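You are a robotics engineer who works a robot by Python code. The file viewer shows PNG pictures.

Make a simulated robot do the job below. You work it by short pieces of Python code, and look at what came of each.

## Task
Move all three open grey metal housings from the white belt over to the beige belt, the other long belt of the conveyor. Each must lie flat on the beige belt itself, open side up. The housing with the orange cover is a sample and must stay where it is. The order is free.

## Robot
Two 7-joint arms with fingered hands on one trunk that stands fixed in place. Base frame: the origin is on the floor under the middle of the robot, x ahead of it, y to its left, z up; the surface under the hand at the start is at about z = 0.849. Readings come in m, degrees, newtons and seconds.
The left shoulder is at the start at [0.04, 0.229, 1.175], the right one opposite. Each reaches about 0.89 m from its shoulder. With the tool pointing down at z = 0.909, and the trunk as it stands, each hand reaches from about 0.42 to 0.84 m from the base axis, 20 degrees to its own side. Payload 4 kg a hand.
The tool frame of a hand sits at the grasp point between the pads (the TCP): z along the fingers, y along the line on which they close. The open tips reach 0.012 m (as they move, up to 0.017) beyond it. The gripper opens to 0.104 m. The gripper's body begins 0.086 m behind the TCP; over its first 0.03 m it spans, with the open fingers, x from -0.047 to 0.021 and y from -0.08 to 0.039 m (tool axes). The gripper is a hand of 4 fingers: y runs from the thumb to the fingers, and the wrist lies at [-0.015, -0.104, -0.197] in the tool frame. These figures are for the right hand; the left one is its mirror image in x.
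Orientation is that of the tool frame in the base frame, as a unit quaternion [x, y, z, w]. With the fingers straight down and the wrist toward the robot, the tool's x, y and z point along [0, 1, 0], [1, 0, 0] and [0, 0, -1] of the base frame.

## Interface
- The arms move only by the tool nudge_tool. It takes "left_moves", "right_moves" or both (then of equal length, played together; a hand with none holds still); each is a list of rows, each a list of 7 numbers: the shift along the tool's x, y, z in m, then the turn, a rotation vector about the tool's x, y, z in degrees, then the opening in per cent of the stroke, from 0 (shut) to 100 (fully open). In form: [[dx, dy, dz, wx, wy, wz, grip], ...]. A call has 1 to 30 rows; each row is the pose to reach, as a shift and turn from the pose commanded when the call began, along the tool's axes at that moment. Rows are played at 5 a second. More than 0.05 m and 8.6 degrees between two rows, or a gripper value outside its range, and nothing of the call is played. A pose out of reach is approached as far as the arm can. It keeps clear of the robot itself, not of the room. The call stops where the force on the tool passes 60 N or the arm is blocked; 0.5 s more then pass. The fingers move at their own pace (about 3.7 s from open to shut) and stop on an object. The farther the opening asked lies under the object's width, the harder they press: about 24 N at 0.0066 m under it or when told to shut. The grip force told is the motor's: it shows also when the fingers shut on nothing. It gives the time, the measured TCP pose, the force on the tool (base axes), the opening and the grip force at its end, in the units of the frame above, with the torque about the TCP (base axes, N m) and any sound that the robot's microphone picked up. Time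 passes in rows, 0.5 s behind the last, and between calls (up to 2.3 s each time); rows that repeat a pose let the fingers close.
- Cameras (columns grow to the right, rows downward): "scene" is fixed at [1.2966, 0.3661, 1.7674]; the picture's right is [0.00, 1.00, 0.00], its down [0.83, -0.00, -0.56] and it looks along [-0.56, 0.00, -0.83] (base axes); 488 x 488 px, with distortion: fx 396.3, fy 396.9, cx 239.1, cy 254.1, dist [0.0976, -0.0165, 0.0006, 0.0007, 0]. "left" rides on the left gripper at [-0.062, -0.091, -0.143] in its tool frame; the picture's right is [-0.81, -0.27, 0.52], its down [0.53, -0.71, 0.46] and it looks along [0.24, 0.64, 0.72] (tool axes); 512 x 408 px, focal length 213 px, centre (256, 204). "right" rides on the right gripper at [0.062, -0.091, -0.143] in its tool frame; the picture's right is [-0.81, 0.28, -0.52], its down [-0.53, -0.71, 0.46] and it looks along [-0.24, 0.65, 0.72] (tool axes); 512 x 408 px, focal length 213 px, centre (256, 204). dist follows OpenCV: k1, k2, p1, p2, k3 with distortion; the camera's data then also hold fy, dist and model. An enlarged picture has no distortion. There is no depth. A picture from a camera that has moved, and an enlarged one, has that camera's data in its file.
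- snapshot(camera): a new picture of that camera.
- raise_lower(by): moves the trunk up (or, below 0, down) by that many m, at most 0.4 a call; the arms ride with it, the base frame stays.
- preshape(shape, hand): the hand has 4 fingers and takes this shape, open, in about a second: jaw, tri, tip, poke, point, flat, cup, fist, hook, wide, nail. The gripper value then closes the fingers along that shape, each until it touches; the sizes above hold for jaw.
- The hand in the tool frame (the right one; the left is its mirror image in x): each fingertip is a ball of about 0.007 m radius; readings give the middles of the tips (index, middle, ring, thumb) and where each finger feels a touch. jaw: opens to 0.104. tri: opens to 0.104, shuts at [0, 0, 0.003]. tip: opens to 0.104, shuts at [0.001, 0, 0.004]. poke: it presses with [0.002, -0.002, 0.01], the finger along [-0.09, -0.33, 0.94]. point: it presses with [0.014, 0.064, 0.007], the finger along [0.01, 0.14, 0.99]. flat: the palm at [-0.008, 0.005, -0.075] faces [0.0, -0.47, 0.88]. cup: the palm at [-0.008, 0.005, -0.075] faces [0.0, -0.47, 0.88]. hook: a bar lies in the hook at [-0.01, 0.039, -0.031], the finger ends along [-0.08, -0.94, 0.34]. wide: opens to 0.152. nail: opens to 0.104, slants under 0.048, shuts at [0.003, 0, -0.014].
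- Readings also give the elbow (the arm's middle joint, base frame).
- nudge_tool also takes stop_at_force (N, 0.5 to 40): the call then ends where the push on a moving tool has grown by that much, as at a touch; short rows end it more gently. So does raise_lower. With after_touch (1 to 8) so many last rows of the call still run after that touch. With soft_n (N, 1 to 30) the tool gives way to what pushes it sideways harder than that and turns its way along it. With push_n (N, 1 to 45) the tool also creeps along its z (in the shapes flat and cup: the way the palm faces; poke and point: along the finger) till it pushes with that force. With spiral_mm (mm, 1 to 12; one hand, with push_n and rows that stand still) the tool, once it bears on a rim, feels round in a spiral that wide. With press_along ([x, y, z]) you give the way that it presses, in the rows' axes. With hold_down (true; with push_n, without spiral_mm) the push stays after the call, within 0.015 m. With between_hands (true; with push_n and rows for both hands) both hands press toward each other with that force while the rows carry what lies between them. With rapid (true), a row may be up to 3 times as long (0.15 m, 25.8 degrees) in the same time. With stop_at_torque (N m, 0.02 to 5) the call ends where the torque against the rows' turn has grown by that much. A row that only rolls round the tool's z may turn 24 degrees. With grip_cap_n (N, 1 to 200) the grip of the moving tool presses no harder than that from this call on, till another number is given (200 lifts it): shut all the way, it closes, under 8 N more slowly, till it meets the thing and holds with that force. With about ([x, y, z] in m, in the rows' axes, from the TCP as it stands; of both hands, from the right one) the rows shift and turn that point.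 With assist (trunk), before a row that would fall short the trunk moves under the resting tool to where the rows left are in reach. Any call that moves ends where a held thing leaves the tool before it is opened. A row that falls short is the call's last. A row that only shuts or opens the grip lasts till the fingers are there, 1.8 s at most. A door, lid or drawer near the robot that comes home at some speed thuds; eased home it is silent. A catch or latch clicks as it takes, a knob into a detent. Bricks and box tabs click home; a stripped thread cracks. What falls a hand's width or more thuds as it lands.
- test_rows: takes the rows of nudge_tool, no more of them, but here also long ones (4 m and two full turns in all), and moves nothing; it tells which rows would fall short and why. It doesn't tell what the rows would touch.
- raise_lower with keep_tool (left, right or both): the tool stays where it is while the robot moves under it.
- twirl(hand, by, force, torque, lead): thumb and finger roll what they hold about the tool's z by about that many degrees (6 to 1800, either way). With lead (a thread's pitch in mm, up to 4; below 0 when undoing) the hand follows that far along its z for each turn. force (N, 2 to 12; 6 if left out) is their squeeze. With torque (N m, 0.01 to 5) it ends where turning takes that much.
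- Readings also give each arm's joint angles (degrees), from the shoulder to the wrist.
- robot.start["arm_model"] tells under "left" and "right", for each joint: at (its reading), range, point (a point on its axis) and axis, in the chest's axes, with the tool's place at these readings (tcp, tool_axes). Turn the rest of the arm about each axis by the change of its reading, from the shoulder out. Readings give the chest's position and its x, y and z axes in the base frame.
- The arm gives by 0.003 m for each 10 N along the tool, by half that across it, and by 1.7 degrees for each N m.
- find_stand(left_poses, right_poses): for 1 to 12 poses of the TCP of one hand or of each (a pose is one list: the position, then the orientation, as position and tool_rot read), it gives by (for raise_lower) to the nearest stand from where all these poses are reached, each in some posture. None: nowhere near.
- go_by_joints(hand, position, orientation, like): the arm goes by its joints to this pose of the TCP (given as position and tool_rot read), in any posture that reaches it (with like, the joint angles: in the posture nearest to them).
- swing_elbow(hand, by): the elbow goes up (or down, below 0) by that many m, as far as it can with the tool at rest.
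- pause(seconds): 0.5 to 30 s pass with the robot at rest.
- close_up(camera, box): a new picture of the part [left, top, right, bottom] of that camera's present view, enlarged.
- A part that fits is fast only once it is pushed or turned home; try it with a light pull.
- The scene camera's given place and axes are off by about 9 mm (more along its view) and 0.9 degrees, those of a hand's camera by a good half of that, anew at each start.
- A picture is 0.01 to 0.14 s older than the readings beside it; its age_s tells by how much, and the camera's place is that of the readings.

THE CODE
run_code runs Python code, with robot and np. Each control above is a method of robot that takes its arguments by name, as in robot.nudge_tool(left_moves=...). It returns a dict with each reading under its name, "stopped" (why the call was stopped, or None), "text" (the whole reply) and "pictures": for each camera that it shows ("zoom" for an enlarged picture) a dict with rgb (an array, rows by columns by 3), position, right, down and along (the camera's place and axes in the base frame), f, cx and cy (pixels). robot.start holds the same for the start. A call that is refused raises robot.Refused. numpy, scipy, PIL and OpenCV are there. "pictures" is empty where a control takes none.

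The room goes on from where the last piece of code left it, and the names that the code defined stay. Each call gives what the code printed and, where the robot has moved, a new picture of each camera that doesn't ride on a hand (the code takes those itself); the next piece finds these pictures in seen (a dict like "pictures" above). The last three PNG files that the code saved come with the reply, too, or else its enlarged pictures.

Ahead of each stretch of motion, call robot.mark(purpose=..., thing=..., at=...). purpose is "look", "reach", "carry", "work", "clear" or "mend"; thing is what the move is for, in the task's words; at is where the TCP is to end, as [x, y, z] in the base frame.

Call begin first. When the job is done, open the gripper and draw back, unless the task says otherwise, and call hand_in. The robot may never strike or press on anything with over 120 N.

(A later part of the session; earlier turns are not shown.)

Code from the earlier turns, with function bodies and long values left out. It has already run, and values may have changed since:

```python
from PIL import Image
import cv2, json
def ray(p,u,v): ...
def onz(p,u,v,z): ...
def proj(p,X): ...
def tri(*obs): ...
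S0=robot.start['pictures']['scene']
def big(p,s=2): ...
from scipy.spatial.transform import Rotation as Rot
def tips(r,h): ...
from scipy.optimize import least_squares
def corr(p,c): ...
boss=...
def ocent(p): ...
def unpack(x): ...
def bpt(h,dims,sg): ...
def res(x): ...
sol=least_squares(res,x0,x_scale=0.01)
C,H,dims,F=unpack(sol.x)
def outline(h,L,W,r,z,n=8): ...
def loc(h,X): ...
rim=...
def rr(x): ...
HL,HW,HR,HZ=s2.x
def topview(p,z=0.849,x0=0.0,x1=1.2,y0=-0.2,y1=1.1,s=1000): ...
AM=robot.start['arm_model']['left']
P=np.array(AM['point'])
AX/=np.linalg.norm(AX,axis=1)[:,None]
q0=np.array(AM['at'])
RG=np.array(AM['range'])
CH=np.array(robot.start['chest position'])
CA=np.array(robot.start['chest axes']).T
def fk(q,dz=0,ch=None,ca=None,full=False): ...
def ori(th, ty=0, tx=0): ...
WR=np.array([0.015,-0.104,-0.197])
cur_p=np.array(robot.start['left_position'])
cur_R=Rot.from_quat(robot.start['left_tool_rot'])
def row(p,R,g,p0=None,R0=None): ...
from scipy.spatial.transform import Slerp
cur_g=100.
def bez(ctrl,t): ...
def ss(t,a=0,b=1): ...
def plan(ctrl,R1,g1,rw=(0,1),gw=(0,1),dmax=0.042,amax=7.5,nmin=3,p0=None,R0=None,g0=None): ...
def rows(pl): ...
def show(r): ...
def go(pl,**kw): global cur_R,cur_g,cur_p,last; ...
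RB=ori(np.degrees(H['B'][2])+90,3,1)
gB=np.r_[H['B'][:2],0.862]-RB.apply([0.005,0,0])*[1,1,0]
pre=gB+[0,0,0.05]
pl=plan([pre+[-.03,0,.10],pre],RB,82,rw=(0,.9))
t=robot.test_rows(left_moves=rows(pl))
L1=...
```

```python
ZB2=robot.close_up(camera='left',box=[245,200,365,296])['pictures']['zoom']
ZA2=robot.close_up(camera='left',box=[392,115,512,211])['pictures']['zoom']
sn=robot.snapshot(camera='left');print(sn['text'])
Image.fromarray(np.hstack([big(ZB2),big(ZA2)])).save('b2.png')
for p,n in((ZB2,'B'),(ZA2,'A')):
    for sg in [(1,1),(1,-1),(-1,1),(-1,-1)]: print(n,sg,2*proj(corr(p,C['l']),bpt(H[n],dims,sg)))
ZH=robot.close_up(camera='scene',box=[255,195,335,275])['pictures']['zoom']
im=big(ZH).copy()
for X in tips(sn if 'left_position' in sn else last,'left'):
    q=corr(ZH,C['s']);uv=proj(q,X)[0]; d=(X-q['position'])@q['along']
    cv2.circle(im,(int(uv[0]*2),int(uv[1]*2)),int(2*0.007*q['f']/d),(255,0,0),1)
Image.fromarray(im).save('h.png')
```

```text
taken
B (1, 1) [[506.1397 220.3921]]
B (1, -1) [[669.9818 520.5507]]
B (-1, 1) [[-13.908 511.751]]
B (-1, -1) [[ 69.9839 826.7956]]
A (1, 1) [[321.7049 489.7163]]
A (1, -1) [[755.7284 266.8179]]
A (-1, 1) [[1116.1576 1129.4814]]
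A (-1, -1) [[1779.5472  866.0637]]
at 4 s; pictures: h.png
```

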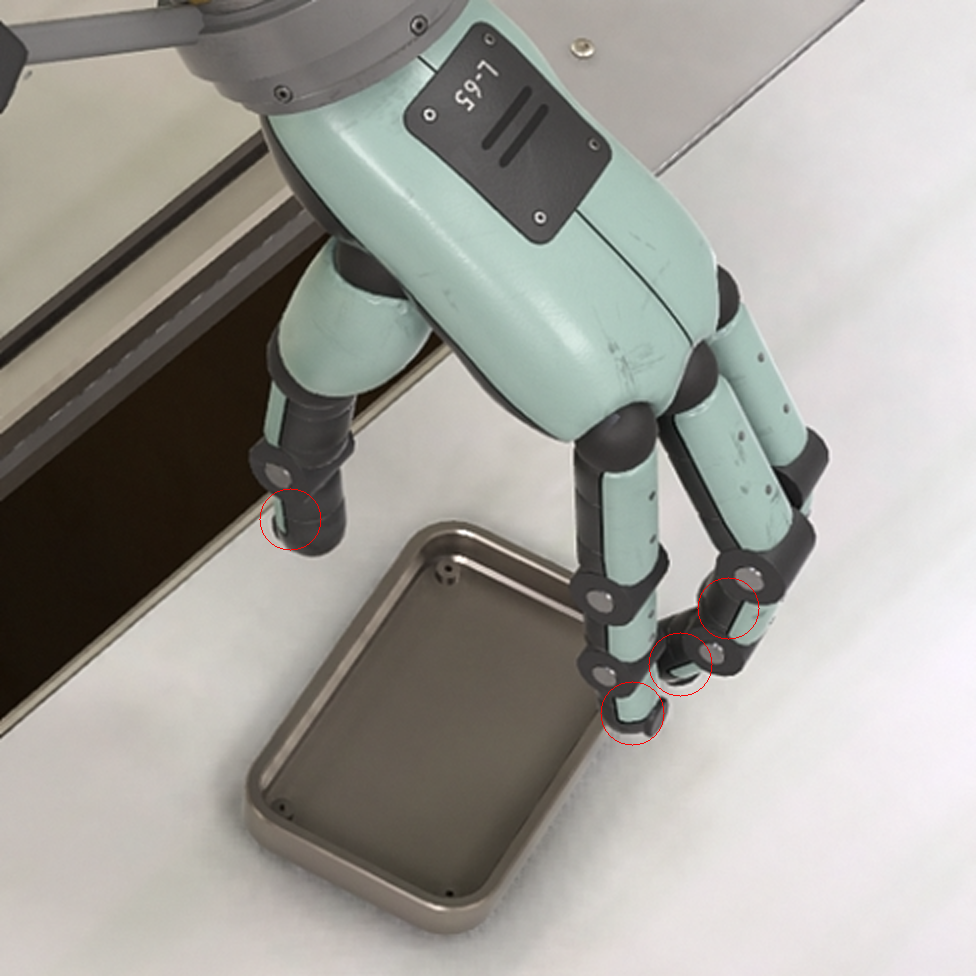

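View /workdir/runs/start0/b2.png

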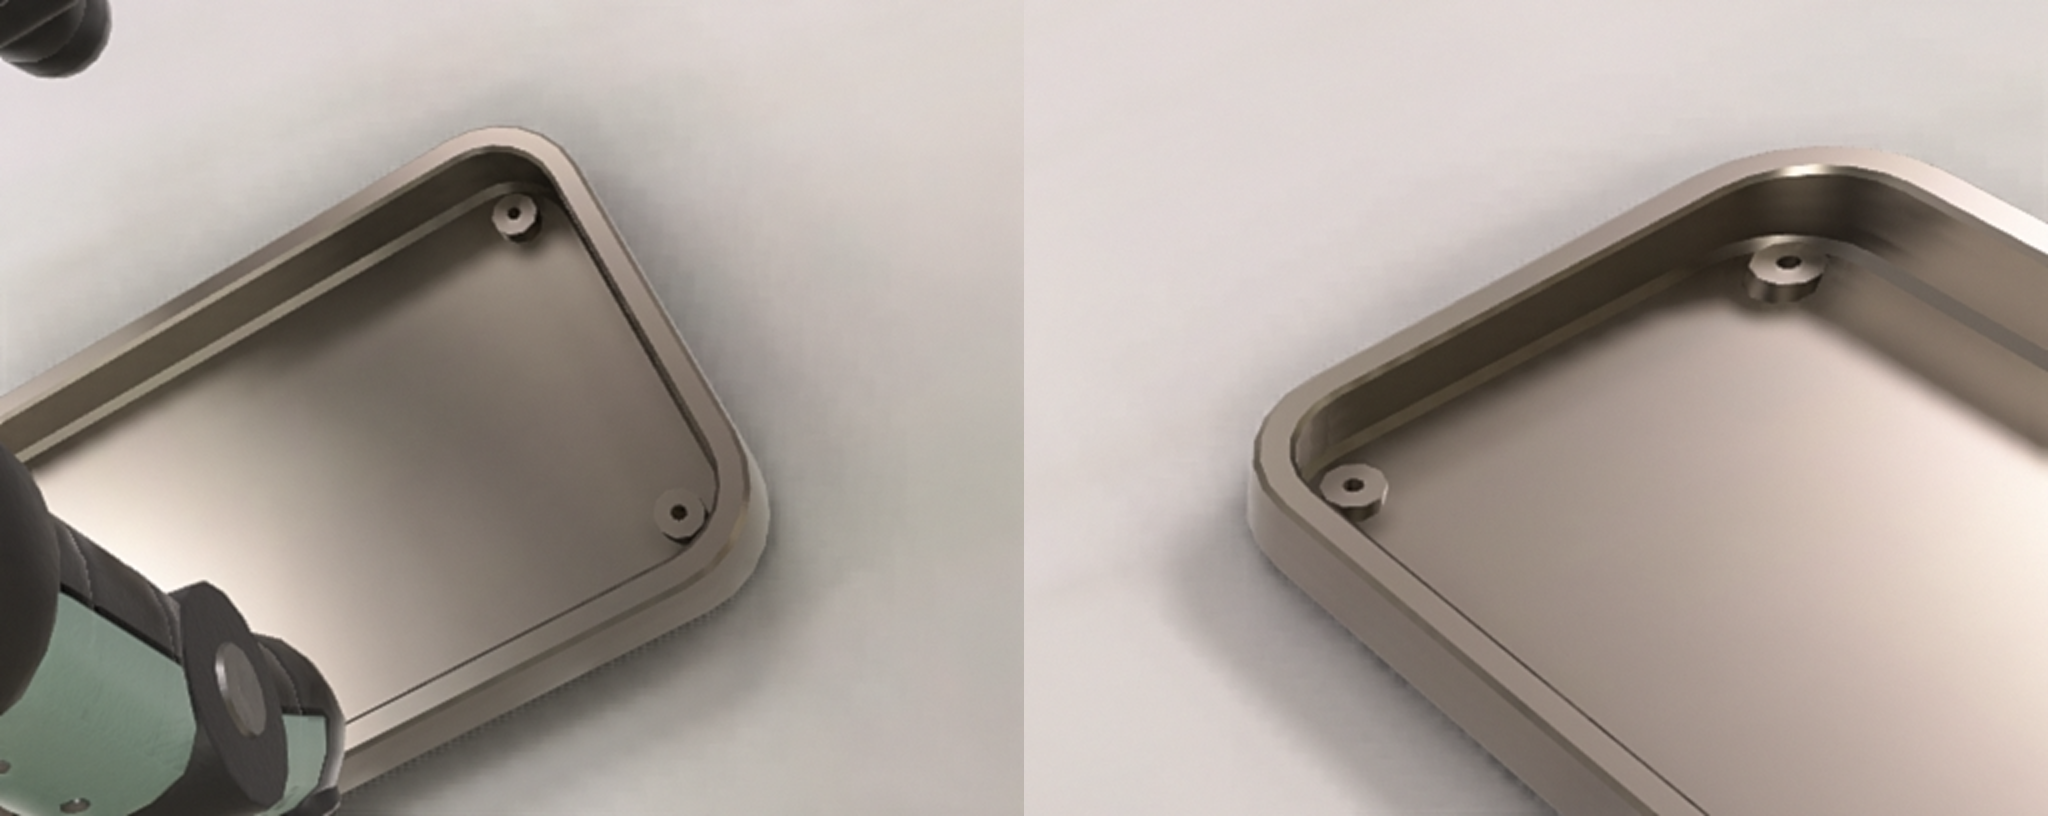

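```python
boss+=[('l',ZB2,'B',(1,1),(514,213)),('l',ZB2,'B',(1,-1),(679,512)),('l',ZA2,'A',(1,1),(330,485)),('l',ZA2,'A',(1,-1),(764,262))]
sol=least_squares(res,sol.x,x_scale=0.01)
C,H,dims,F=unpack(sol.x);sd=np.sqrt(np.diag(np.linalg.inv(sol.jac.T@sol.jac)))
print(sol.cost,C);print({n:(h[:2],np.degrees(h[2])) for n,h in H.items()},dims);print(F);print(sd[18:30])
rim+=[('l',ZB2,'B',[(200,289),(505,126),(660,300),(749,480)]),('l',ZA2,'A',[(476,276),(800,146),(231,450),(980,198)])]
s2=least_squares(rr,[.1,.063,.01,.864]);print(s2.x,s2.fun.round(1));HL,HW,HR,HZ=s2.x
print(L1['position'],ZB2['position'])
print(robot.test_rows(left_moves=[[0,0,0,0,0,0,82]])['text'])
for X in tips(last,'left'): print(loc(H['B'],X))
```

```text
11.339941632984395 {'s': array([-0.0019, -0.0134, -0.0022,  0.0122,  0.002 ,  0.0011]), 'l': array([-0.0019,  0.0037, -0.0009, -0.0001,  0.0021,  0.0122]), 'r': array([-0.0024,  0.0044, -0.0025, -0.0015, -0.0015, -0.0029])}
{'A': (array([0.7917, 0.3891]), np.float64(55.53340825868601)), 'B': (array([0.6577, 0.5163]), np.float64(-32.75077519890675)), 'C': (array([0.5661, 0.7816]), np.float64(26.532540452233274))} [0.0399 0.0214 0.8557]
[[0.4572 0.5434 0.851 ]
 [0.3754 0.601  0.8645]
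 [0.507  0.5602 0.8485]
 [0.4544 0.5073 0.8492]
 [0.3983 0.597  0.8516]
 [1.0846 0.1685 0.8593]]
[0.0007 0.0008 0.0042 0.0006 0.0006 0.0039 0.0006 0.0009 0.0049 0.0001 0.0001 0.0013]
[0.0998 0.0618 0.0128 0.863 ] [ 1.1  0.  -0.   0.3  0.1  0.7 -0.4 -0.2  0.3 -0.6 -0.2 -1.3 -0.  -0.  -0.3 -1.  -0.3  0.9 -0.5  0.1  1.7 -0.2 -0.4 -0.7  0.2  0.2  0.2 -0.2 -0.1  0.3  0.3]
[0.6552 0.4055 1.0583] [0.6552 0.4055 1.0583]
every row is in reach
left fingertips at the last pose, as now bent (base frame): [[0.689, 0.548, 0.909], [0.676, 0.56, 0.91], [0.664, 0.571, 0.913], [0.636, 0.477, 0.909]]
[0.0088 0.0432]
[-0.0083  0.0462]
[-0.025   0.0488]
[ 0.0028 -0.0453]
at 4 s; pictures: scene
```

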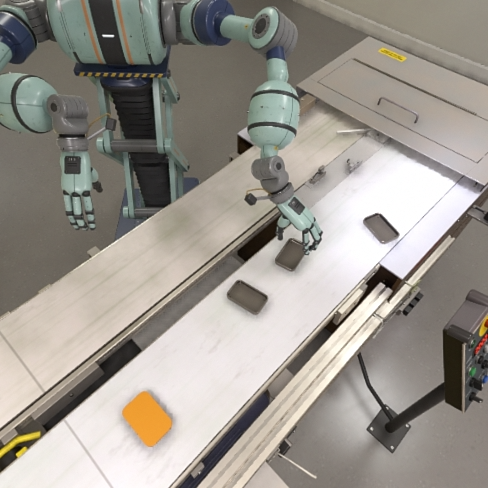

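```python
gB=np.r_[H['B'][:2],0.863]-RB.apply([0.006,0,0])*[1,1,0]
robot.mark(purpose='reach',thing='middle open grey housing',at=[float(v) for v in gB])
r=go(plan([gB],RB,82,dmax=0.012),stop_at_force=5)
if not r['stopped']:
    r=go([(gB,RB,48)],grip_cap_n=16)
def handzoom(w=40):
    uv=proj(corr(S0,C['s']),np.array(last['left_position']))[0].round().astype(int)
    a=robot.close_up(camera='scene',box=[int(uv[0]-w),int(uv[1]-w),int(uv[0]+w),int(uv[1]+w)])['pictures']['zoom']
    b=robot.close_up(camera='left',box=[175,165,375,325])['pictures']['zoom']
    im=np.zeros((976,976+1024,3),np.uint8);im[:,:976]=big(a);im[:816,976:]=big(b)
    Image.fromarray(im).save('hz.png');return a,b
za,zb=handzoom()
```

```text
stopped None
clock 5.7
left_position [0.6591, 0.5131, 0.8885]
left_tool_rot [0.278, 0.96, 0.0, 0.028]
left_wrist_force [0.0, -0.6, 0.0]
left_torque [0.02, -0.02, -0.01]
left_width 0.089
left_finger_force 0.0
left_fingertips [[-0.0057, 0.0493, 0.0061], [0.0108, 0.0493, 0.004], [0.0272, 0.0509, 0.0003], [0.0005, -0.0505, 0.0027]]
left_joint angles [-63.5, 145.8, 12.9, 71.2, 89.1, -36.9, 100.1]
left_elbow [0.3121, 0.4185, 1.279]
chest position [0.0167, -0.0002, 1.1762]
left hand out of reach, approached as far as the arm can row 4 (row 4: joint 1, 2 at its end (1 is at the shoulder); short by 0.011 m and 0.0 degrees)
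left joints allow a turn about the tool's z of [30.0, 0.0]
tips [[0.6906 0.5516 0.8835]
 [0.6765 0.5605 0.8847]
 [0.6633 0.5706 0.8875]
 [0.6319 0.4706 0.885 ]]
cmd [0.6627 0.513  0.863 ] rot err [ 0.0853 -0.0762 -0.4241]
stopped None
clock 7.4
left_position [0.659, 0.5132, 0.8887]
left_tool_rot [0.278, 0.96, 0.0, 0.028]
left_wrist_force [0.2, -0.1, 0.5]
left_torque [0.01, 0.01, 0.0]
left_width 0.0498
left_finger_force 0.1
left_fingertips [[-0.0056, 0.0324, 0.004], [0.0111, 0.0319, 0.0044], [0.0264, 0.0321, -0.0002], [0.0004, -0.0335, 0.0029]]
left_joint angles [-63.5, 145.7, 13.0, 71.3, 89.1, -37.0, 100.1]
left_elbow [0.3121, 0.4185, 1.279]
chest position [0.0166, -0.0002, 1.1762]
left_mean force [-0.13, -0.12, 0.0]
right_mean force [0.03, 0.08, -0.02]
left joints allow a turn about the tool's z of [30.0, 0.0]
tips [[0.6812 0.5375 0.8855]
 [0.6669 0.546  0.8842]
 [0.6539 0.5544 0.888 ]
 [0.6409 0.485  0.8853]]
cmd [0.6627 0.513  0.863 ] rot err [ 0.0853 -0.0762 -0.4241]
at 7 s; pictures: scene, hz.png
```

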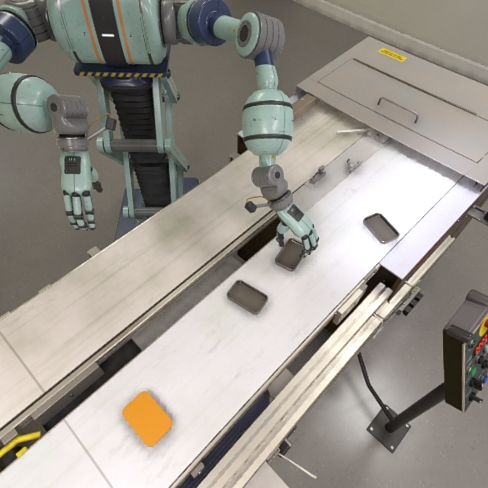

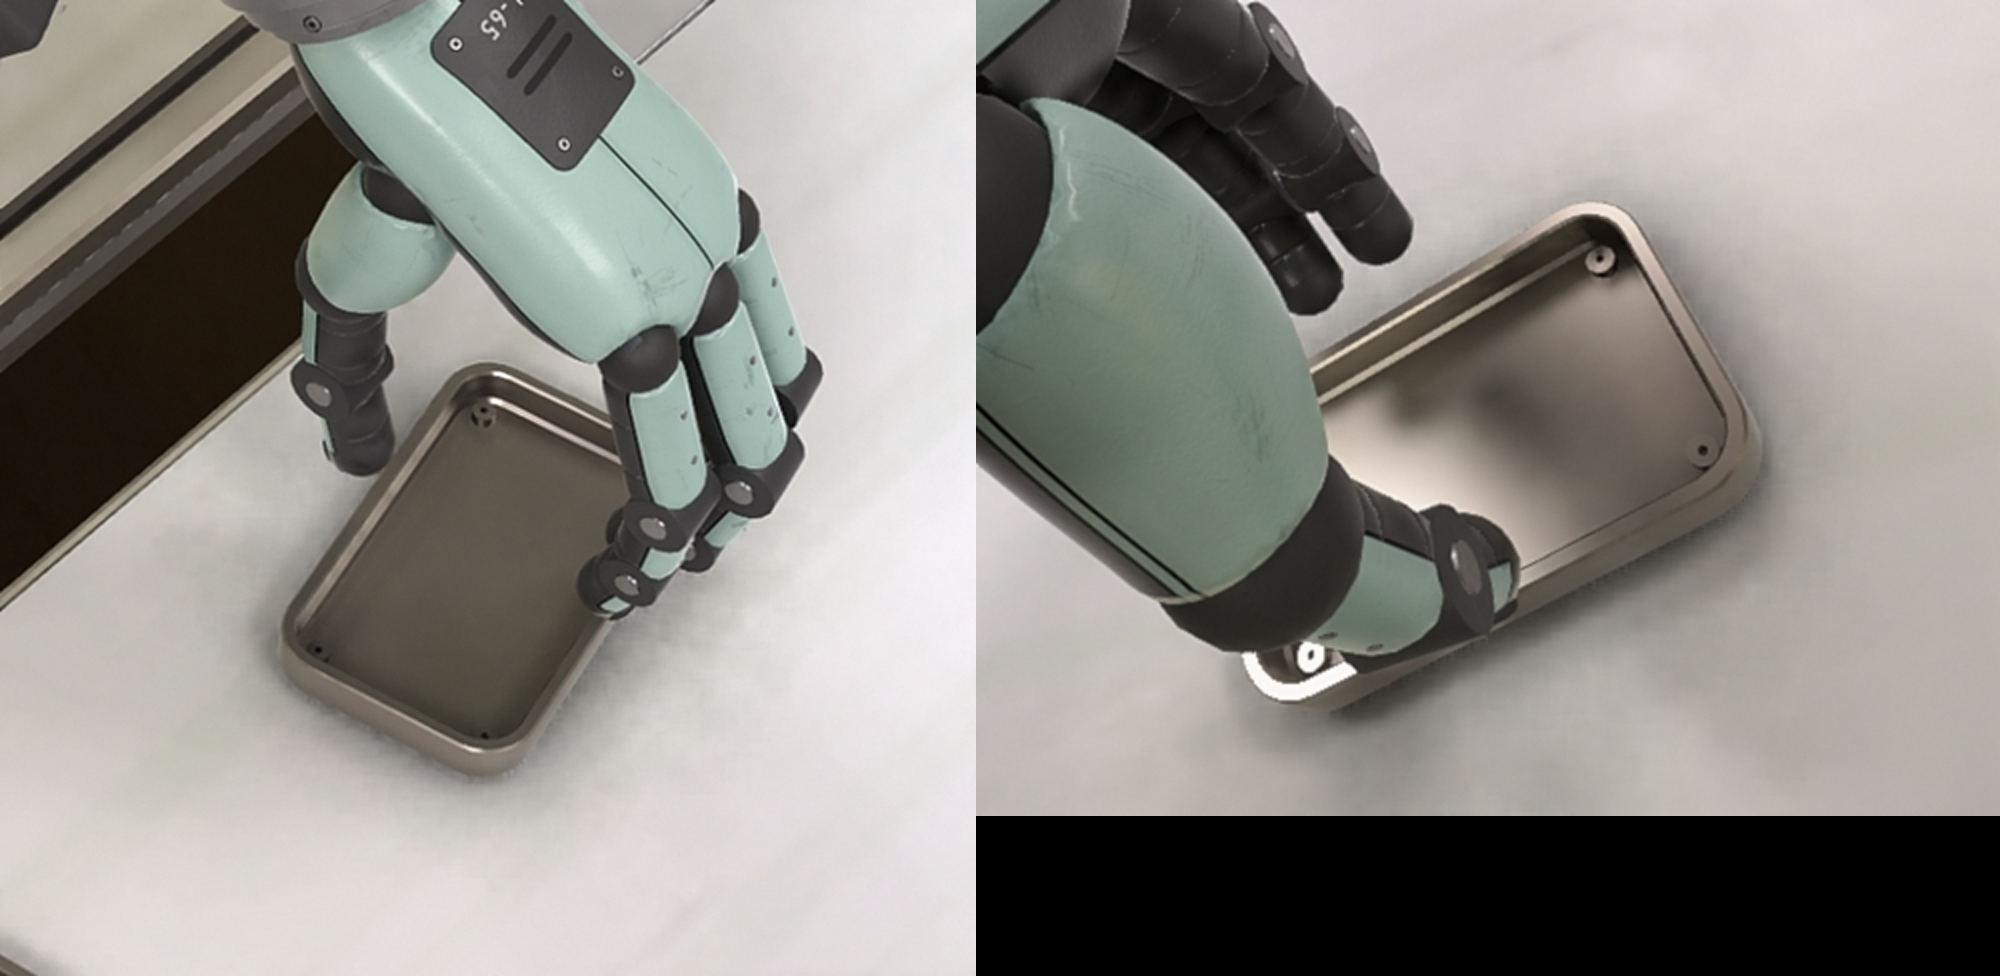

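```python
print(last['text'])
cur_p=np.array(last['left_position']);cur_R=Rot.from_quat(last['left_tool_rot'])
print(robot.test_rows(left_moves=[[0,0,0,0,0,0,48]])['text'])
for q,p in (([-62.9, 138.0, 25.6, 73.1, 80.5, -46.9, 97.1],[0.6587, 0.5133, 0.9121]),(last['left_joint angles'],last['left_position'])):
    pp,M=fk(np.array(q));print(pp,M.T@(np.array(p)-pp),np.degrees((Rot.from_matrix(M).inv()*cur_R).as_rotvec()))
pp,M=fk(q0);Rs=Rot.from_quat(robot.start['left_tool_rot']);print(M.T@(np.array(robot.start['left_position'])-pp),np.degrees((Rot.from_matrix(M).inv()*Rs).as_rotvec()))
print(robot.test_rows(left_moves=[row(gB,RB,82)])['text'])
```

```text
clock: 7.4
left_position: [0.659, 0.5132, 0.8887]
left_tool_rot: [0.278, 0.96, 0.0, 0.028]
left_wrist_force: [0.2, -0.1, 0.5]
left_mean force: [-0.13, -0.12, 0.0]
left_torque: [0.01, 0.01, 0.0]
left_width: 0.0498
left_finger_force: 0.1
left_shape: jaw
left_fingertips: [[-0.0056, 0.0324, 0.004], [0.0111, 0.0319, 0.0044], [0.0264, 0.0321, -0.0002], [0.0004, -0.0335, 0.0029]]
left_joint angles: [-63.5, 145.7, 13.0, 71.3, 89.1, -37.0, 100.1]
left_elbow: [0.3121, 0.4185, 1.279]
right_position: [0.6414, 0.0178, 1.0387]
right_tool_rot: [0.708, 0.707, 0.0, 0.0]
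right_wrist_force: [-0.4, 0.3, 0.9]
right_mean force: [0.03, 0.08, -0.02]
right_torque: [0.02, -0.02, -0.02]
right_width: 0.1038
right_finger_force: 0.0
right_shape: jaw
right_fingertips: [[0.0061, 0.0579, 0.0039], [-0.0114, 0.0593, 0.0041], [-0.0282, 0.059, 0.0003], [0.0005, -0.0589, 0.0019]]
right_joint angles: [90.1, 12.7, -78.8, 82.2, -126.5, 86.6, -113.2]
right_elbow: [0.381, -0.2749, 1.1837]
left joints allow a turn about the tool's z of: [30.0, 0.0]
trunk travel left (down, up): [-0.381, 0.126]
chest position: [0.0166, -0.0002, 1.1762]
chest axes: [[0.9999, 0.0001, -0.0138], [-0.0001, 1.0, 0.0], [0.0138, 0.0, 0.9999]]
every row is in reach
left fingertips at the last pose, as now bent (base frame): [[0.682, 0.537, 0.886], [0.668, 0.546, 0.885], [0.655, 0.556, 0.888], [0.642, 0.486, 0.885]]
[0.6458 0.5131 0.9219] [-0.0101  0.0069  0.0106] [ 0.3106  0.6898 -0.1509]
[0.6472 0.5134 0.8955] [-0.0096  0.006   0.0076] [ 0.1966  0.5891 -0.106 ]
[0.     0.0147 0.0061] [0.861  0.059  0.0172]
left hand would fall short: row 1 (row 1: joint 1, 2 at its end (1 is at the shoulder); short by 0.024 m and 0.0 degrees; another posture of the arm reaches the last pose; with assist the robot looks for a place from which the rows are in reach)
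left fingertips at the last pose, as now bent (base frame): [[0.686, 0.537, 0.86], [0.672, 0.546, 0.859], [0.659, 0.556, 0.862], [0.646, 0.486, 0.859]]
at 7 s; pictures: scene
```

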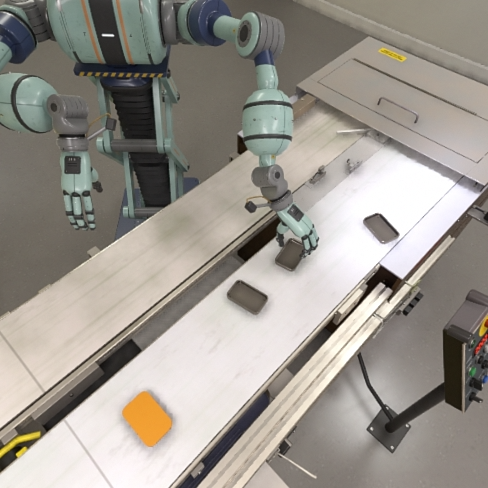

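```python
OFF=np.array([0.013,0,-0.007])
def fk2(q,dz=0):
    p,M,pts=fk(q,dz,full=True);return p+OFF,Rot.from_matrix(M),pts
def jac(q,dz):
    p,R,_=fk2(q,dz);J=np.zeros((6,7))
    for i in range(7):
        q2=q.copy();q2[i]+=0.01;p2,R2,_=fk2(q2,dz)
        J[:,i]=np.r_[p2-p,(R2*R.inv()).as_rotvec()]/np.radians(0.01)
    return p,R,J
def track(q,poses,dz=0,lam=0.02):
    q=np.array(q,float);out=[]
    for p1,R1,*_ in poses:
        for it in range(25):
            p,R,J=jac(q,dz);e=np.r_[p1-p,(R1*R.inv()).as_rotvec()]
            if np.linalg.norm(e)<2e-4:break
            dq=np.degrees(J.T@np.linalg.solve(J@J.T+lam**2*np.eye(6),e));dq*=min(1,4/np.abs(dq).max())
            q=np.clip(q+dq,RG[:,0]+2,RG[:,1]-1.2)
        out.append((q.copy(),fk2(q,dz)[2][3],np.linalg.norm(e)))
    return out
pl0=plan([pre+[-.03,0,.10],pre],RB,82,rw=(0,.9),p0=np.array(robot.start['left_position']),R0=Rs,g0=100)
for q,e,er in track(q0,pl0): print(q.round(0),e,round(er,4))
def ik(p1,R1,dz,ez,seed):
    def f(q):
        p,R,pts=fk2(q,dz);return np.r_[(p1-p)*100,(R1*R.inv()).as_rotvec()*30,(pts[3][2]-ez)*3]
    s=least_squares(f,seed,bounds=(RG[:,0]+2,RG[:,1]-2));return s.x,fk2(s.x,dz)[2][3],np.linalg.norm(s.fun[:3])/100
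seed=np.array([80,60,-80,60,-100,70,-100.])
for seed in ([80,60,-80,60,-100,70,-100.],[80,60,-80,60,80,-70,80.]):
  for n,R,p in (('B',RB,gB),('A',ori(-34.4,-20,2),np.r_[H['A'][:2],.863]),('Aw',ori(55.5,15,2),np.r_[H['A'][:2],.863]),('C',ori(116.6,22,5),np.r_[H['C'][:2],.863]),('Cw',ori(26.6,-12,2),np.r_[H['C'][:2],.863])):
    q,e,er=ik(p,R,-0.08,1.10,np.array(seed));print(n,q.round(0),e,round(er,4))
```

```text
[ -3.  76.  38. 119.  78. -93.  21.] [0.0601 0.5671 1.1057] 0.0
[ -3.  79.  33. 117.  76. -88.  25.] [0.0624 0.57   1.123 ] 0.0002
[ -4.  86.  25. 114.  75. -79.  32.] [0.0665 0.5734 1.1605] 0.0002
[-11.  98.  19. 110.  76. -66.  42.] [0.0792 0.5685 1.227 ] 0.0
[-23. 108.  20. 104.  76. -56.  54.] [0.1124 0.5523 1.2738] 0.0
[-33. 116.  23.  99.  76. -52.  65.] [0.1524 0.5331 1.2952] 0.0
[-42. 122.  25.  92.  75. -50.  74.] [0.1909 0.5133 1.3012] 0.0
[-49. 127.  26.  86.  76. -49.  82.] [0.2241 0.4946 1.2979] 0.0
[-55. 131.  28.  81.  77. -49.  88.] [0.2504 0.4784 1.2893] 0.0
[-59. 134.  28.  77.  78. -50.  92.] [0.2694 0.4658 1.2792] 0.0001
[-63. 136.  29.  74.  79. -50.  94.] [0.2816 0.4574 1.2701] 0.0
[-64. 137.  28.  72.  80. -49.  95.] [0.2879 0.4522 1.2661] 0.0022
[-64. 138.  27.  72.  81. -48.  95.] [0.2908 0.4486 1.2671] 0.0042
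B [  93.   55. -100.   72. -124.   72.  -97.] [0.261  0.4949 1.1   ] 0.0
A [ 110.   35. -145.   66.  -92.   14. -170.] [0.3245 0.4104 1.1709] 0.0327
Aw [  93.   31. -107.   45. -114.   57.  -92.] [0.3517 0.3788 1.1   ] 0.0
C [  95.   58. -118.   42. -119.   69.  -61.] [0.2451 0.5073 1.1   ] 0.0
Cw [ 105.   68. -126.   47.  -90.   39. -170.] [0.1911 0.5393 1.1161] 0.0082
B [  93.   55. -100.   72.   56.  -72.   83.] [0.2608 0.495  1.1   ] 0.0
A [  93.   34. -110.   38.  115.  -38.  -43.] [0.3432 0.3952 1.1   ] 0.0
Aw [  93.   31. -107.   46.   65.  -57.   88.] [0.3516 0.3791 1.1   ] 0.0
C [  95.   58. -118.   42.   61.  -69.  119.] [0.2449 0.5075 1.1   ] 0.0
Cw [  96.   67. -111.   40.   91.  -43.    1.] [0.2037 0.5335 1.1   ] 0.0
at 7 s; pictures: none, as the robot has not moved
```

```python
DZ=-0.08
def sim(q,p0,R0,p1,R1,h=0.10,dz=DZ,name=''):
    pl=plan([p0+[0,0,h],p1+[0,0,h],p1],R1,50,p0=p0,R0=R0,g0=50,rw=(.15,.85))
    o=track(q,pl,dz);qs=np.array([a[0] for a in o]);es=np.array([a[1] for a in o])
    print(name,'end',o[-1][0].round(0),'elbow',o[-1][1].round(2),'min ez',es[:,2].min().round(3),'margin',np.minimum(qs-RG[:,0],RG[:,1]-qs).min(0).round(0),'err',round(max(a[2] for a in o),4))
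    return o[-1][0]
q=np.array(last['left_joint angles'])
for d in np.linspace(0,DZ,6): q=track(q,[(cur_p,cur_R)],d)[-1][0]
print(q.round(0));qB=track(q,[(gB,RB)],DZ)[-1][0];print(qB.round(0))
for pl_ in ([.45,.37],[.36,.46],[.34,.48]):
    for th in (57,45,20):
        sim(qB,gB,RB,np.r_[pl_,.863],ori(th,3,1),name=f'B {pl_} {th}')
for n,th,ty,tx,opts in (('A',-34.4,-20,2.5,[([.56,.26],-34.4)]),('A',55.5,14,2,[([.56,.26],55.5)]),('C',116.6,20,5,[([.45,.37],116.6),([.45,.37],90),([.36,.46],116.6)]),('C',26.6,-10,2,[([.45,.37],26.6),([.36,.46],26.6)])):
    p=np.r_[H[n][:2],.863];R=ori(th,ty,tx)
    for ez in (1.08,1.14):
        qq,e,er=ik(p,R,DZ,ez,np.array([80,60,-80,60,80,-70,80.]));print(n,th,ez,qq.round(0))
        for pl_,th2 in opts: sim(qq,p,R,np.r_[pl_,.863],ori(th2,ty,tx),name=f'   {pl_} {th2}')
```

```text
[-54. 144.  14.  73.  95. -44.  91.]
[-57. 145.  14.  72.  93. -42.  93.]
B [0.45, 0.37] 57 end [-33. 145.   6. 132.  64. -56. 144.] elbow [0.22 0.42 1.32] min ez 1.226 margin [  9.   1. 133.  12.  70.  59.  28.] err 0.0002
B [0.45, 0.37] 45 end [-30. 139.   4. 134.  54. -54. 134.] elbow [0.2  0.45 1.31] min ez 1.226 margin [  9.   2. 133.  10.  70.  61.  38.] err 0.0001
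B [0.45, 0.37] 20 end [-21. 124.  -2. 134.  46. -44. 105.] elbow [0.14 0.52 1.26] min ez 1.226 margin [  9.   2. 133.  10.  70.  71.  67.] err 0.0002
B [0.36, 0.46] 57 end [ -6. 129. -24. 142.  49. -57. 132.] elbow [0.09 0.51 1.3 ] min ez 1.226 margin [  9.   2. 123.   2.  70.  58.  40.] err 0.0001
B [0.36, 0.46] 45 end [  4. 125. -33. 142.  43. -51. 119.] elbow [0.05 0.52 1.28] min ez 1.226 margin [  9.   2. 114.   2.  70.  64.  53.] err 0.0002
B [0.36, 0.46] 20 end [ 20. 123. -49. 138.  43. -32.  88.] elbow [0.   0.53 1.26] min ez 1.226 margin [ 9.  2. 98.  6. 70. 71. 80.] err 0.0001
B [0.34, 0.48] 57 end [  2. 128. -34. 142.  46. -55. 129.] elbow [0.06 0.51 1.29] min ez 1.226 margin [  9.   2. 113.   2.  70.  60.  43.] err 0.0002
B [0.34, 0.48] 45 end [ 12. 126. -43. 142.  41. -48. 116.] elbow [0.02 0.52 1.28] min ez 1.226 margin [  9.   2. 104.   2.  70.  67.  56.] err 0.0002
B [0.34, 0.48] 20 end [ 26. 126. -57. 137.  44. -28.  84.] elbow [-0.02  0.52  1.26] min ez 1.226 margin [ 9.  2. 90.  7. 70. 71. 80.] err 0.0002
A -34.4 1.08 [ 87.  35. -93.  39. 100. -42. -40.]
   [0.56, 0.26] -34.4 end [  98.   62. -107.  119.   51.  -52.   32.] elbow [0.23 0.52 1.11] min ez 1.082 margin [ 66.  58.  40.  25.  64.  61. 132.] err 0.0001
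A -34.4 1.14 [ 102.   28. -145.   39.  157.  -30.  -57.]
   [0.56, 0.26] -34.4 end [ 125.   52. -142.  119.   48.  -38.   49.] elbow [0.24 0.49 1.21] min ez 1.139 margin [ 37.  51.   2.  25.   8.  77. 116.] err 0.0004
A 55.5 1.08 [ 88.  31. -94.  44.  56. -62.  84.]
   [0.56, 0.26] 55.5 end [ 91.  51. -98. 117.  47. -94. 127.] elbow [0.28 0.48 1.09] min ez 1.082 margin [ 73.  54.  49.  27. 108.  20.  45.] err 0.0002
A 55.5 1.14 [ 102.   24. -138.   44.   90.  -47.   90.]
   [0.56, 0.26] 55.5 end [ 126.   35. -145.  117.   62.  -67.  146.] elbow [0.29 0.41 1.25] min ez 1.143 margin [38. 47.  2. 27. 74. 48. 26.] err 0.0002
C 116.6 1.08 [ 87.  58. -98.  38.  51. -73. 113.]
   [0.45, 0.37] 116.6 end [ 100.   54. -112.  121.   71. -113.  171.] elbow [0.26 0.49 1.12] min ez 1.081 margin [51. 76. 22. 23. 89.  2.  1.] err 0.2861
   [0.45, 0.37] 90 end [  96.   64. -108.  133.   51. -112.  161.] elbow [0.21 0.53 1.1 ] min ez 1.081 margin [ 70.  70.  39.  11. 111.   2.  11.] err 0.0104
   [0.36, 0.46] 116.6 end [ 116.   77. -130.  136.   61. -113.  171.] elbow [0.14 0.56 1.12] min ez 1.081 margin [40. 64.  8.  8. 99.  2.  1.] err 0.1407
C 116.6 1.14 [ 103.   52. -145.   38.   82.  -62.  118.]
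   [0.45, 0.37] 116.6 end [ 100.   54. -112.  121.   71. -113.  171.] elbow [0.26 0.49 1.12] min ez 1.123 margin [37. 75.  2. 23. 82.  2.  1.] err 0.2861
   [0.45, 0.37] 90 end [ 122.   56. -139.  133.   59.  -99.  171.] elbow [0.23 0.5  1.19] min ez 1.123 margin [32. 75.  2. 11. 82. 16.  1.] err 0.003
   [0.36, 0.46] 116.6 end [ 116.   77. -130.  136.   61. -113.  171.] elbow [0.14 0.56 1.12] min ez 1.122 margin [28. 68.  2.  8. 82.  2.  1.] err 0.1407
C 26.6 1.08 [ 84.  67. -87.  38.  82. -48.  -2.]
   [0.45, 0.37] 26.6 end [ 87.  75. -93. 134.  46. -92.  83.] elbow [0.16 0.55 1.09] min ez 1.081 margin [75. 61. 54. 10. 82. 22. 89.] err 0.0001
   [0.36, 0.46] 26.6 end [ 88. 102. -96. 142.  44. -79.  69.] elbow [-0.    0.57  1.09] min ez 1.081 margin [ 76.  44.  51.   2.  82.  34. 103.] err 0.0002
C 26.6 1.14 [ 108.   62. -145.   38.  121.  -35.   -6.]
   [0.45, 0.37] 26.6 end [ 132.   67. -145.  134.   50.  -79.   94.] elbow [0.17 0.54 1.18] min ez 1.128 margin [23. 64.  2. 10. 44. 35. 78.] err 0.0002
   [0.36, 0.46] 26.6 end [ 145.  112. -142.  142.   41.  -93.   54.] elbow [-0.01  0.55  0.99] min ez 0.988 margin [ 18.  35.   2.   2.  44.  20. 118.] err 0.0002
at 7 s; pictures: none, as the robot has not moved
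```

```python
def sync(r):
    global cur_p,cur_R,last
    last=r;cur_p=np.array(r['left_position']);cur_R=Rot.from_quat(r['left_tool_rot'])
def go(pl,touch=False,**kw):
    global cur_p,cur_R,cur_g,last
    t=robot.test_rows(left_moves=rows(pl))['text']
    if not t.startswith('every'): raise RuntimeError('not moved: '+t)
    r=robot.nudge_tool(left_moves=rows(pl),**kw);last=r
    bad=r['stopped'] or 'out of reach' in r['text']
    if bad: sync(r)
    else: cur_p,cur_R,cur_g=pl[-1]
    show(r);print('cmd',pl[-1][0],'rot err',np.degrees((pl[-1][1].inv()*Rot.from_quat(r['left_tool_rot'])).as_rotvec()),'\n')
    if bad and not (touch and r['stopped']): raise RuntimeError('ended early')
    return r
robot.mark(purpose='mend',thing='middle open grey housing',at=[float(v) for v in gB])
r=robot.raise_lower(by=DZ,keep_tool='both');show(r);sync(r);print(r['right_position'],r['right_elbow'])
print(robot.test_rows(left_moves=[[0,0,0,0,0,0,48]])['text'])
print(robot.test_rows(left_moves=[row(gB,RB,82)])['text'])
```

```text
stopped None
clock 9.2
left_position [0.6586, 0.5131, 0.8889]
left_tool_rot [0.278, 0.96, 0.0, 0.028]
left_wrist_force [0.5, -0.6, -0.1]
left_torque [0.02, -0.01, 0.01]
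left_width 0.0499
left_finger_force 0.1
left_fingertips [[-0.0056, 0.0324, 0.004], [0.0111, 0.0319, 0.0044], [0.0264, 0.0321, -0.0002], [0.0002, -0.0322, 0.0036]]
left_joint angles [-53.6, 144.2, 13.8, 73.6, 94.2, -43.5, 91.3]
left_elbow [0.2845, 0.4273, 1.242]
chest position [0.0151, 0.0002, 1.0941]
tips [[0.6808 0.5374 0.8857]
 [0.6665 0.5459 0.8844]
 [0.6535 0.5543 0.8882]
 [0.6414 0.4859 0.8848]]
[0.6412, 0.018, 1.039] [0.3815, -0.2642, 1.1479]
every row is in reach
left fingertips at the last pose, as now bent (base frame): [[0.683, 0.538, 0.885], [0.668, 0.547, 0.885], [0.655, 0.556, 0.888], [0.643, 0.487, 0.885]]
every row is in reach
left fingertips at the last pose, as now bent (base frame): [[0.687, 0.537, 0.86], [0.673, 0.547, 0.859], [0.66, 0.556, 0.862], [0.647, 0.487, 0.859]]
at 9 s; pictures: scene
```

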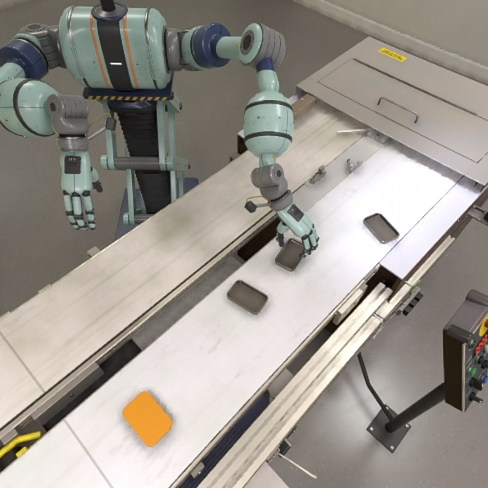

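```python
cur_g=82
gB[2]=0.8625
pl=[(cur_p.copy(),cur_R,82)]+plan([gB],RB,82,dmax=0.008)
r=go(pl,stop_at_force=5)
for X in tips(r,'left'): print(loc(H['B'],X))
if abs(r['left_position'][2]-gB[2])<0.0015:
    robot.mark(purpose='reach',thing='middle open grey housing',at=[float(v) for v in gB])
    r=go([(gB,RB,48)],grip_cap_n=16)
za,zb=handzoom()
```

```text
stopped None
clock 11.7
left_position [0.6635, 0.5144, 0.8605]
left_tool_rot [0.283, 0.959, 0.003, 0.029]
left_wrist_force [1.1, 0.1, 0.9]
left_torque [-0.03, 0.03, -0.04]
left_width 0.086
left_finger_force 0.0
left_fingertips [[-0.0062, 0.0489, 0.0044], [0.0106, 0.0486, 0.0041], [0.0271, 0.0501, 0.0009], [0.0009, -0.0514, 0.0035]]
left_joint angles [-58.9, 140.6, 21.3, 72.4, 86.0, -45.7, 93.9]
left_elbow [0.2902, 0.4387, 1.2145]
chest position [0.0151, 0.0001, 1.0942]
left_touch [None, None, None, [-0.0007, -0.0506, 0.0104]]
left joints allow a turn about the tool's z of [40.0, -10.0]
tips [[0.6955 0.5521 0.8575]
 [0.6812 0.5609 0.8569]
 [0.668  0.5712 0.8593]
 [0.6351 0.4717 0.8558]]
cmd [0.6627 0.513  0.8625] rot err [-0.2609 -0.093   0.1671] 

[0.0124 0.0506]
[-0.0044  0.0503]
[-0.021   0.0518]
[ 0.0051 -0.0497]
at 12 s; pictures: scene, hz.png
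```

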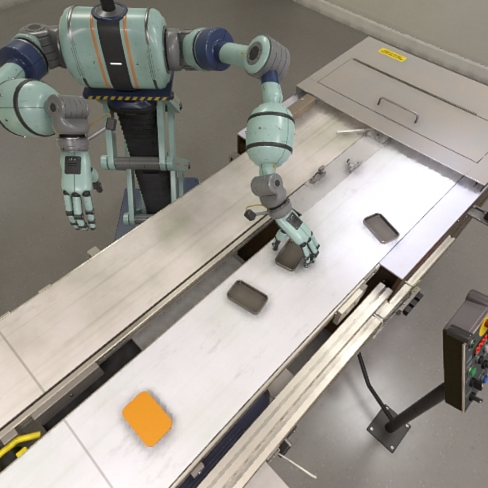

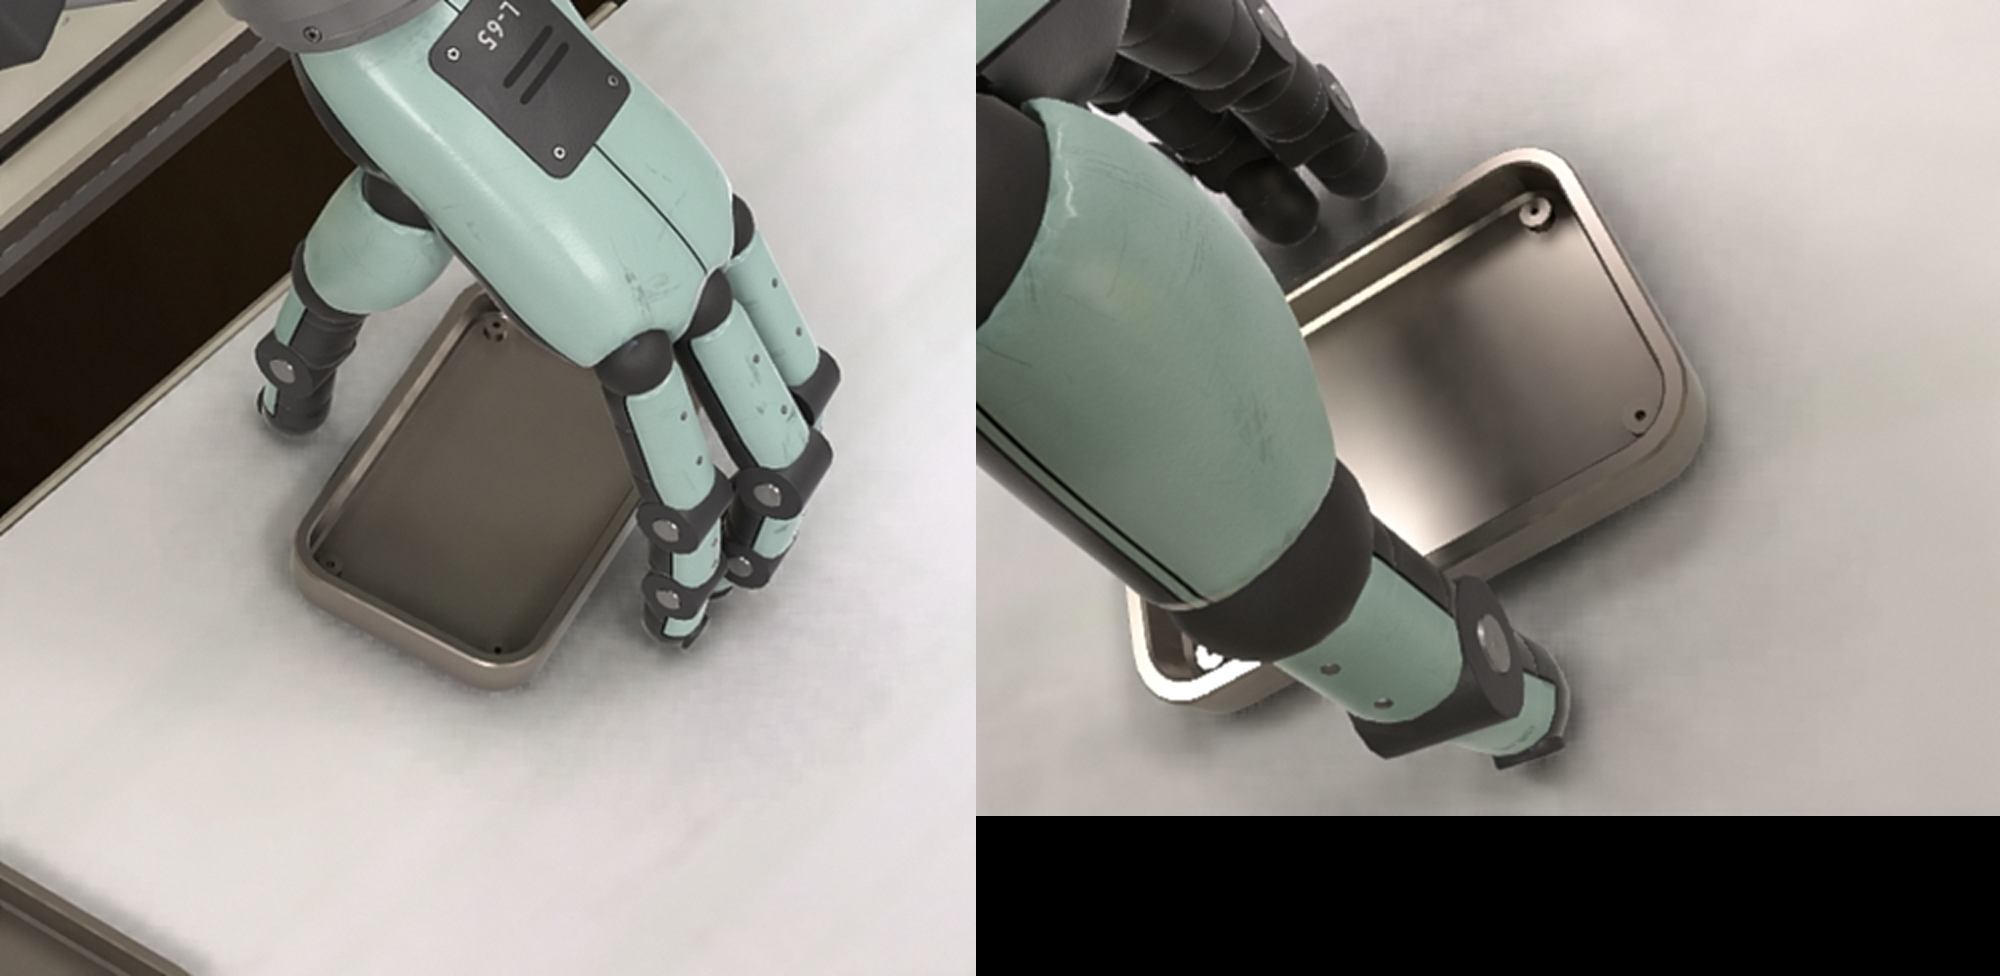

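```python
robot.mark(purpose='reach',thing='middle open grey housing',at=[float(v) for v in gB])
p=cur_p+[0,0,0.001]
r=go([(p,RB,78),(p,RB,45)],grip_cap_n=16)
for X in tips(r,'left'): print(loc(H['B'],X))
za,zb=handzoom()
```

```text
stopped None
clock 13.2
left_position [0.6635, 0.5146, 0.8633]
left_tool_rot [0.285, 0.958, 0.001, 0.028]
left_wrist_force [0.2, 0.1, 0.6]
left_torque [0.01, 0.03, -0.01]
left_width 0.0569
left_finger_force 16.0
left_fingertips [[-0.006, 0.0351, 0.0047], [0.011, 0.0357, 0.0041], [0.0274, 0.0352, 0.001], [-0.0009, -0.0362, 0.0028]]
left_joint angles [-58.9, 140.5, 21.4, 72.2, 86.4, -45.8, 93.3]
left_elbow [0.2863, 0.4389, 1.2103]
chest position [0.0151, 0.0001, 1.0943]
left_touch [[-0.0056, 0.0315, 0.0036], [0.0107, 0.0303, 0.0036], [0.0271, 0.0299, -0.0002], [-0.001, -0.0329, 0.0034]]
left joints allow a turn about the tool's z of [50.0, -20.0]
tips [[0.6879 0.5407 0.8596]
 [0.674  0.5505 0.8593]
 [0.6599 0.559  0.8615]
 [0.6446 0.4838 0.8599]]
cmd [0.6627 0.513  0.8635] rot err [-0.0027 -0.051   0.413 ] 

[0.0122 0.0369]
[-0.0048  0.0376]
[-0.0213  0.0372]
[ 0.0066 -0.0344]
at 13 s; pictures: scene, hz.png
```

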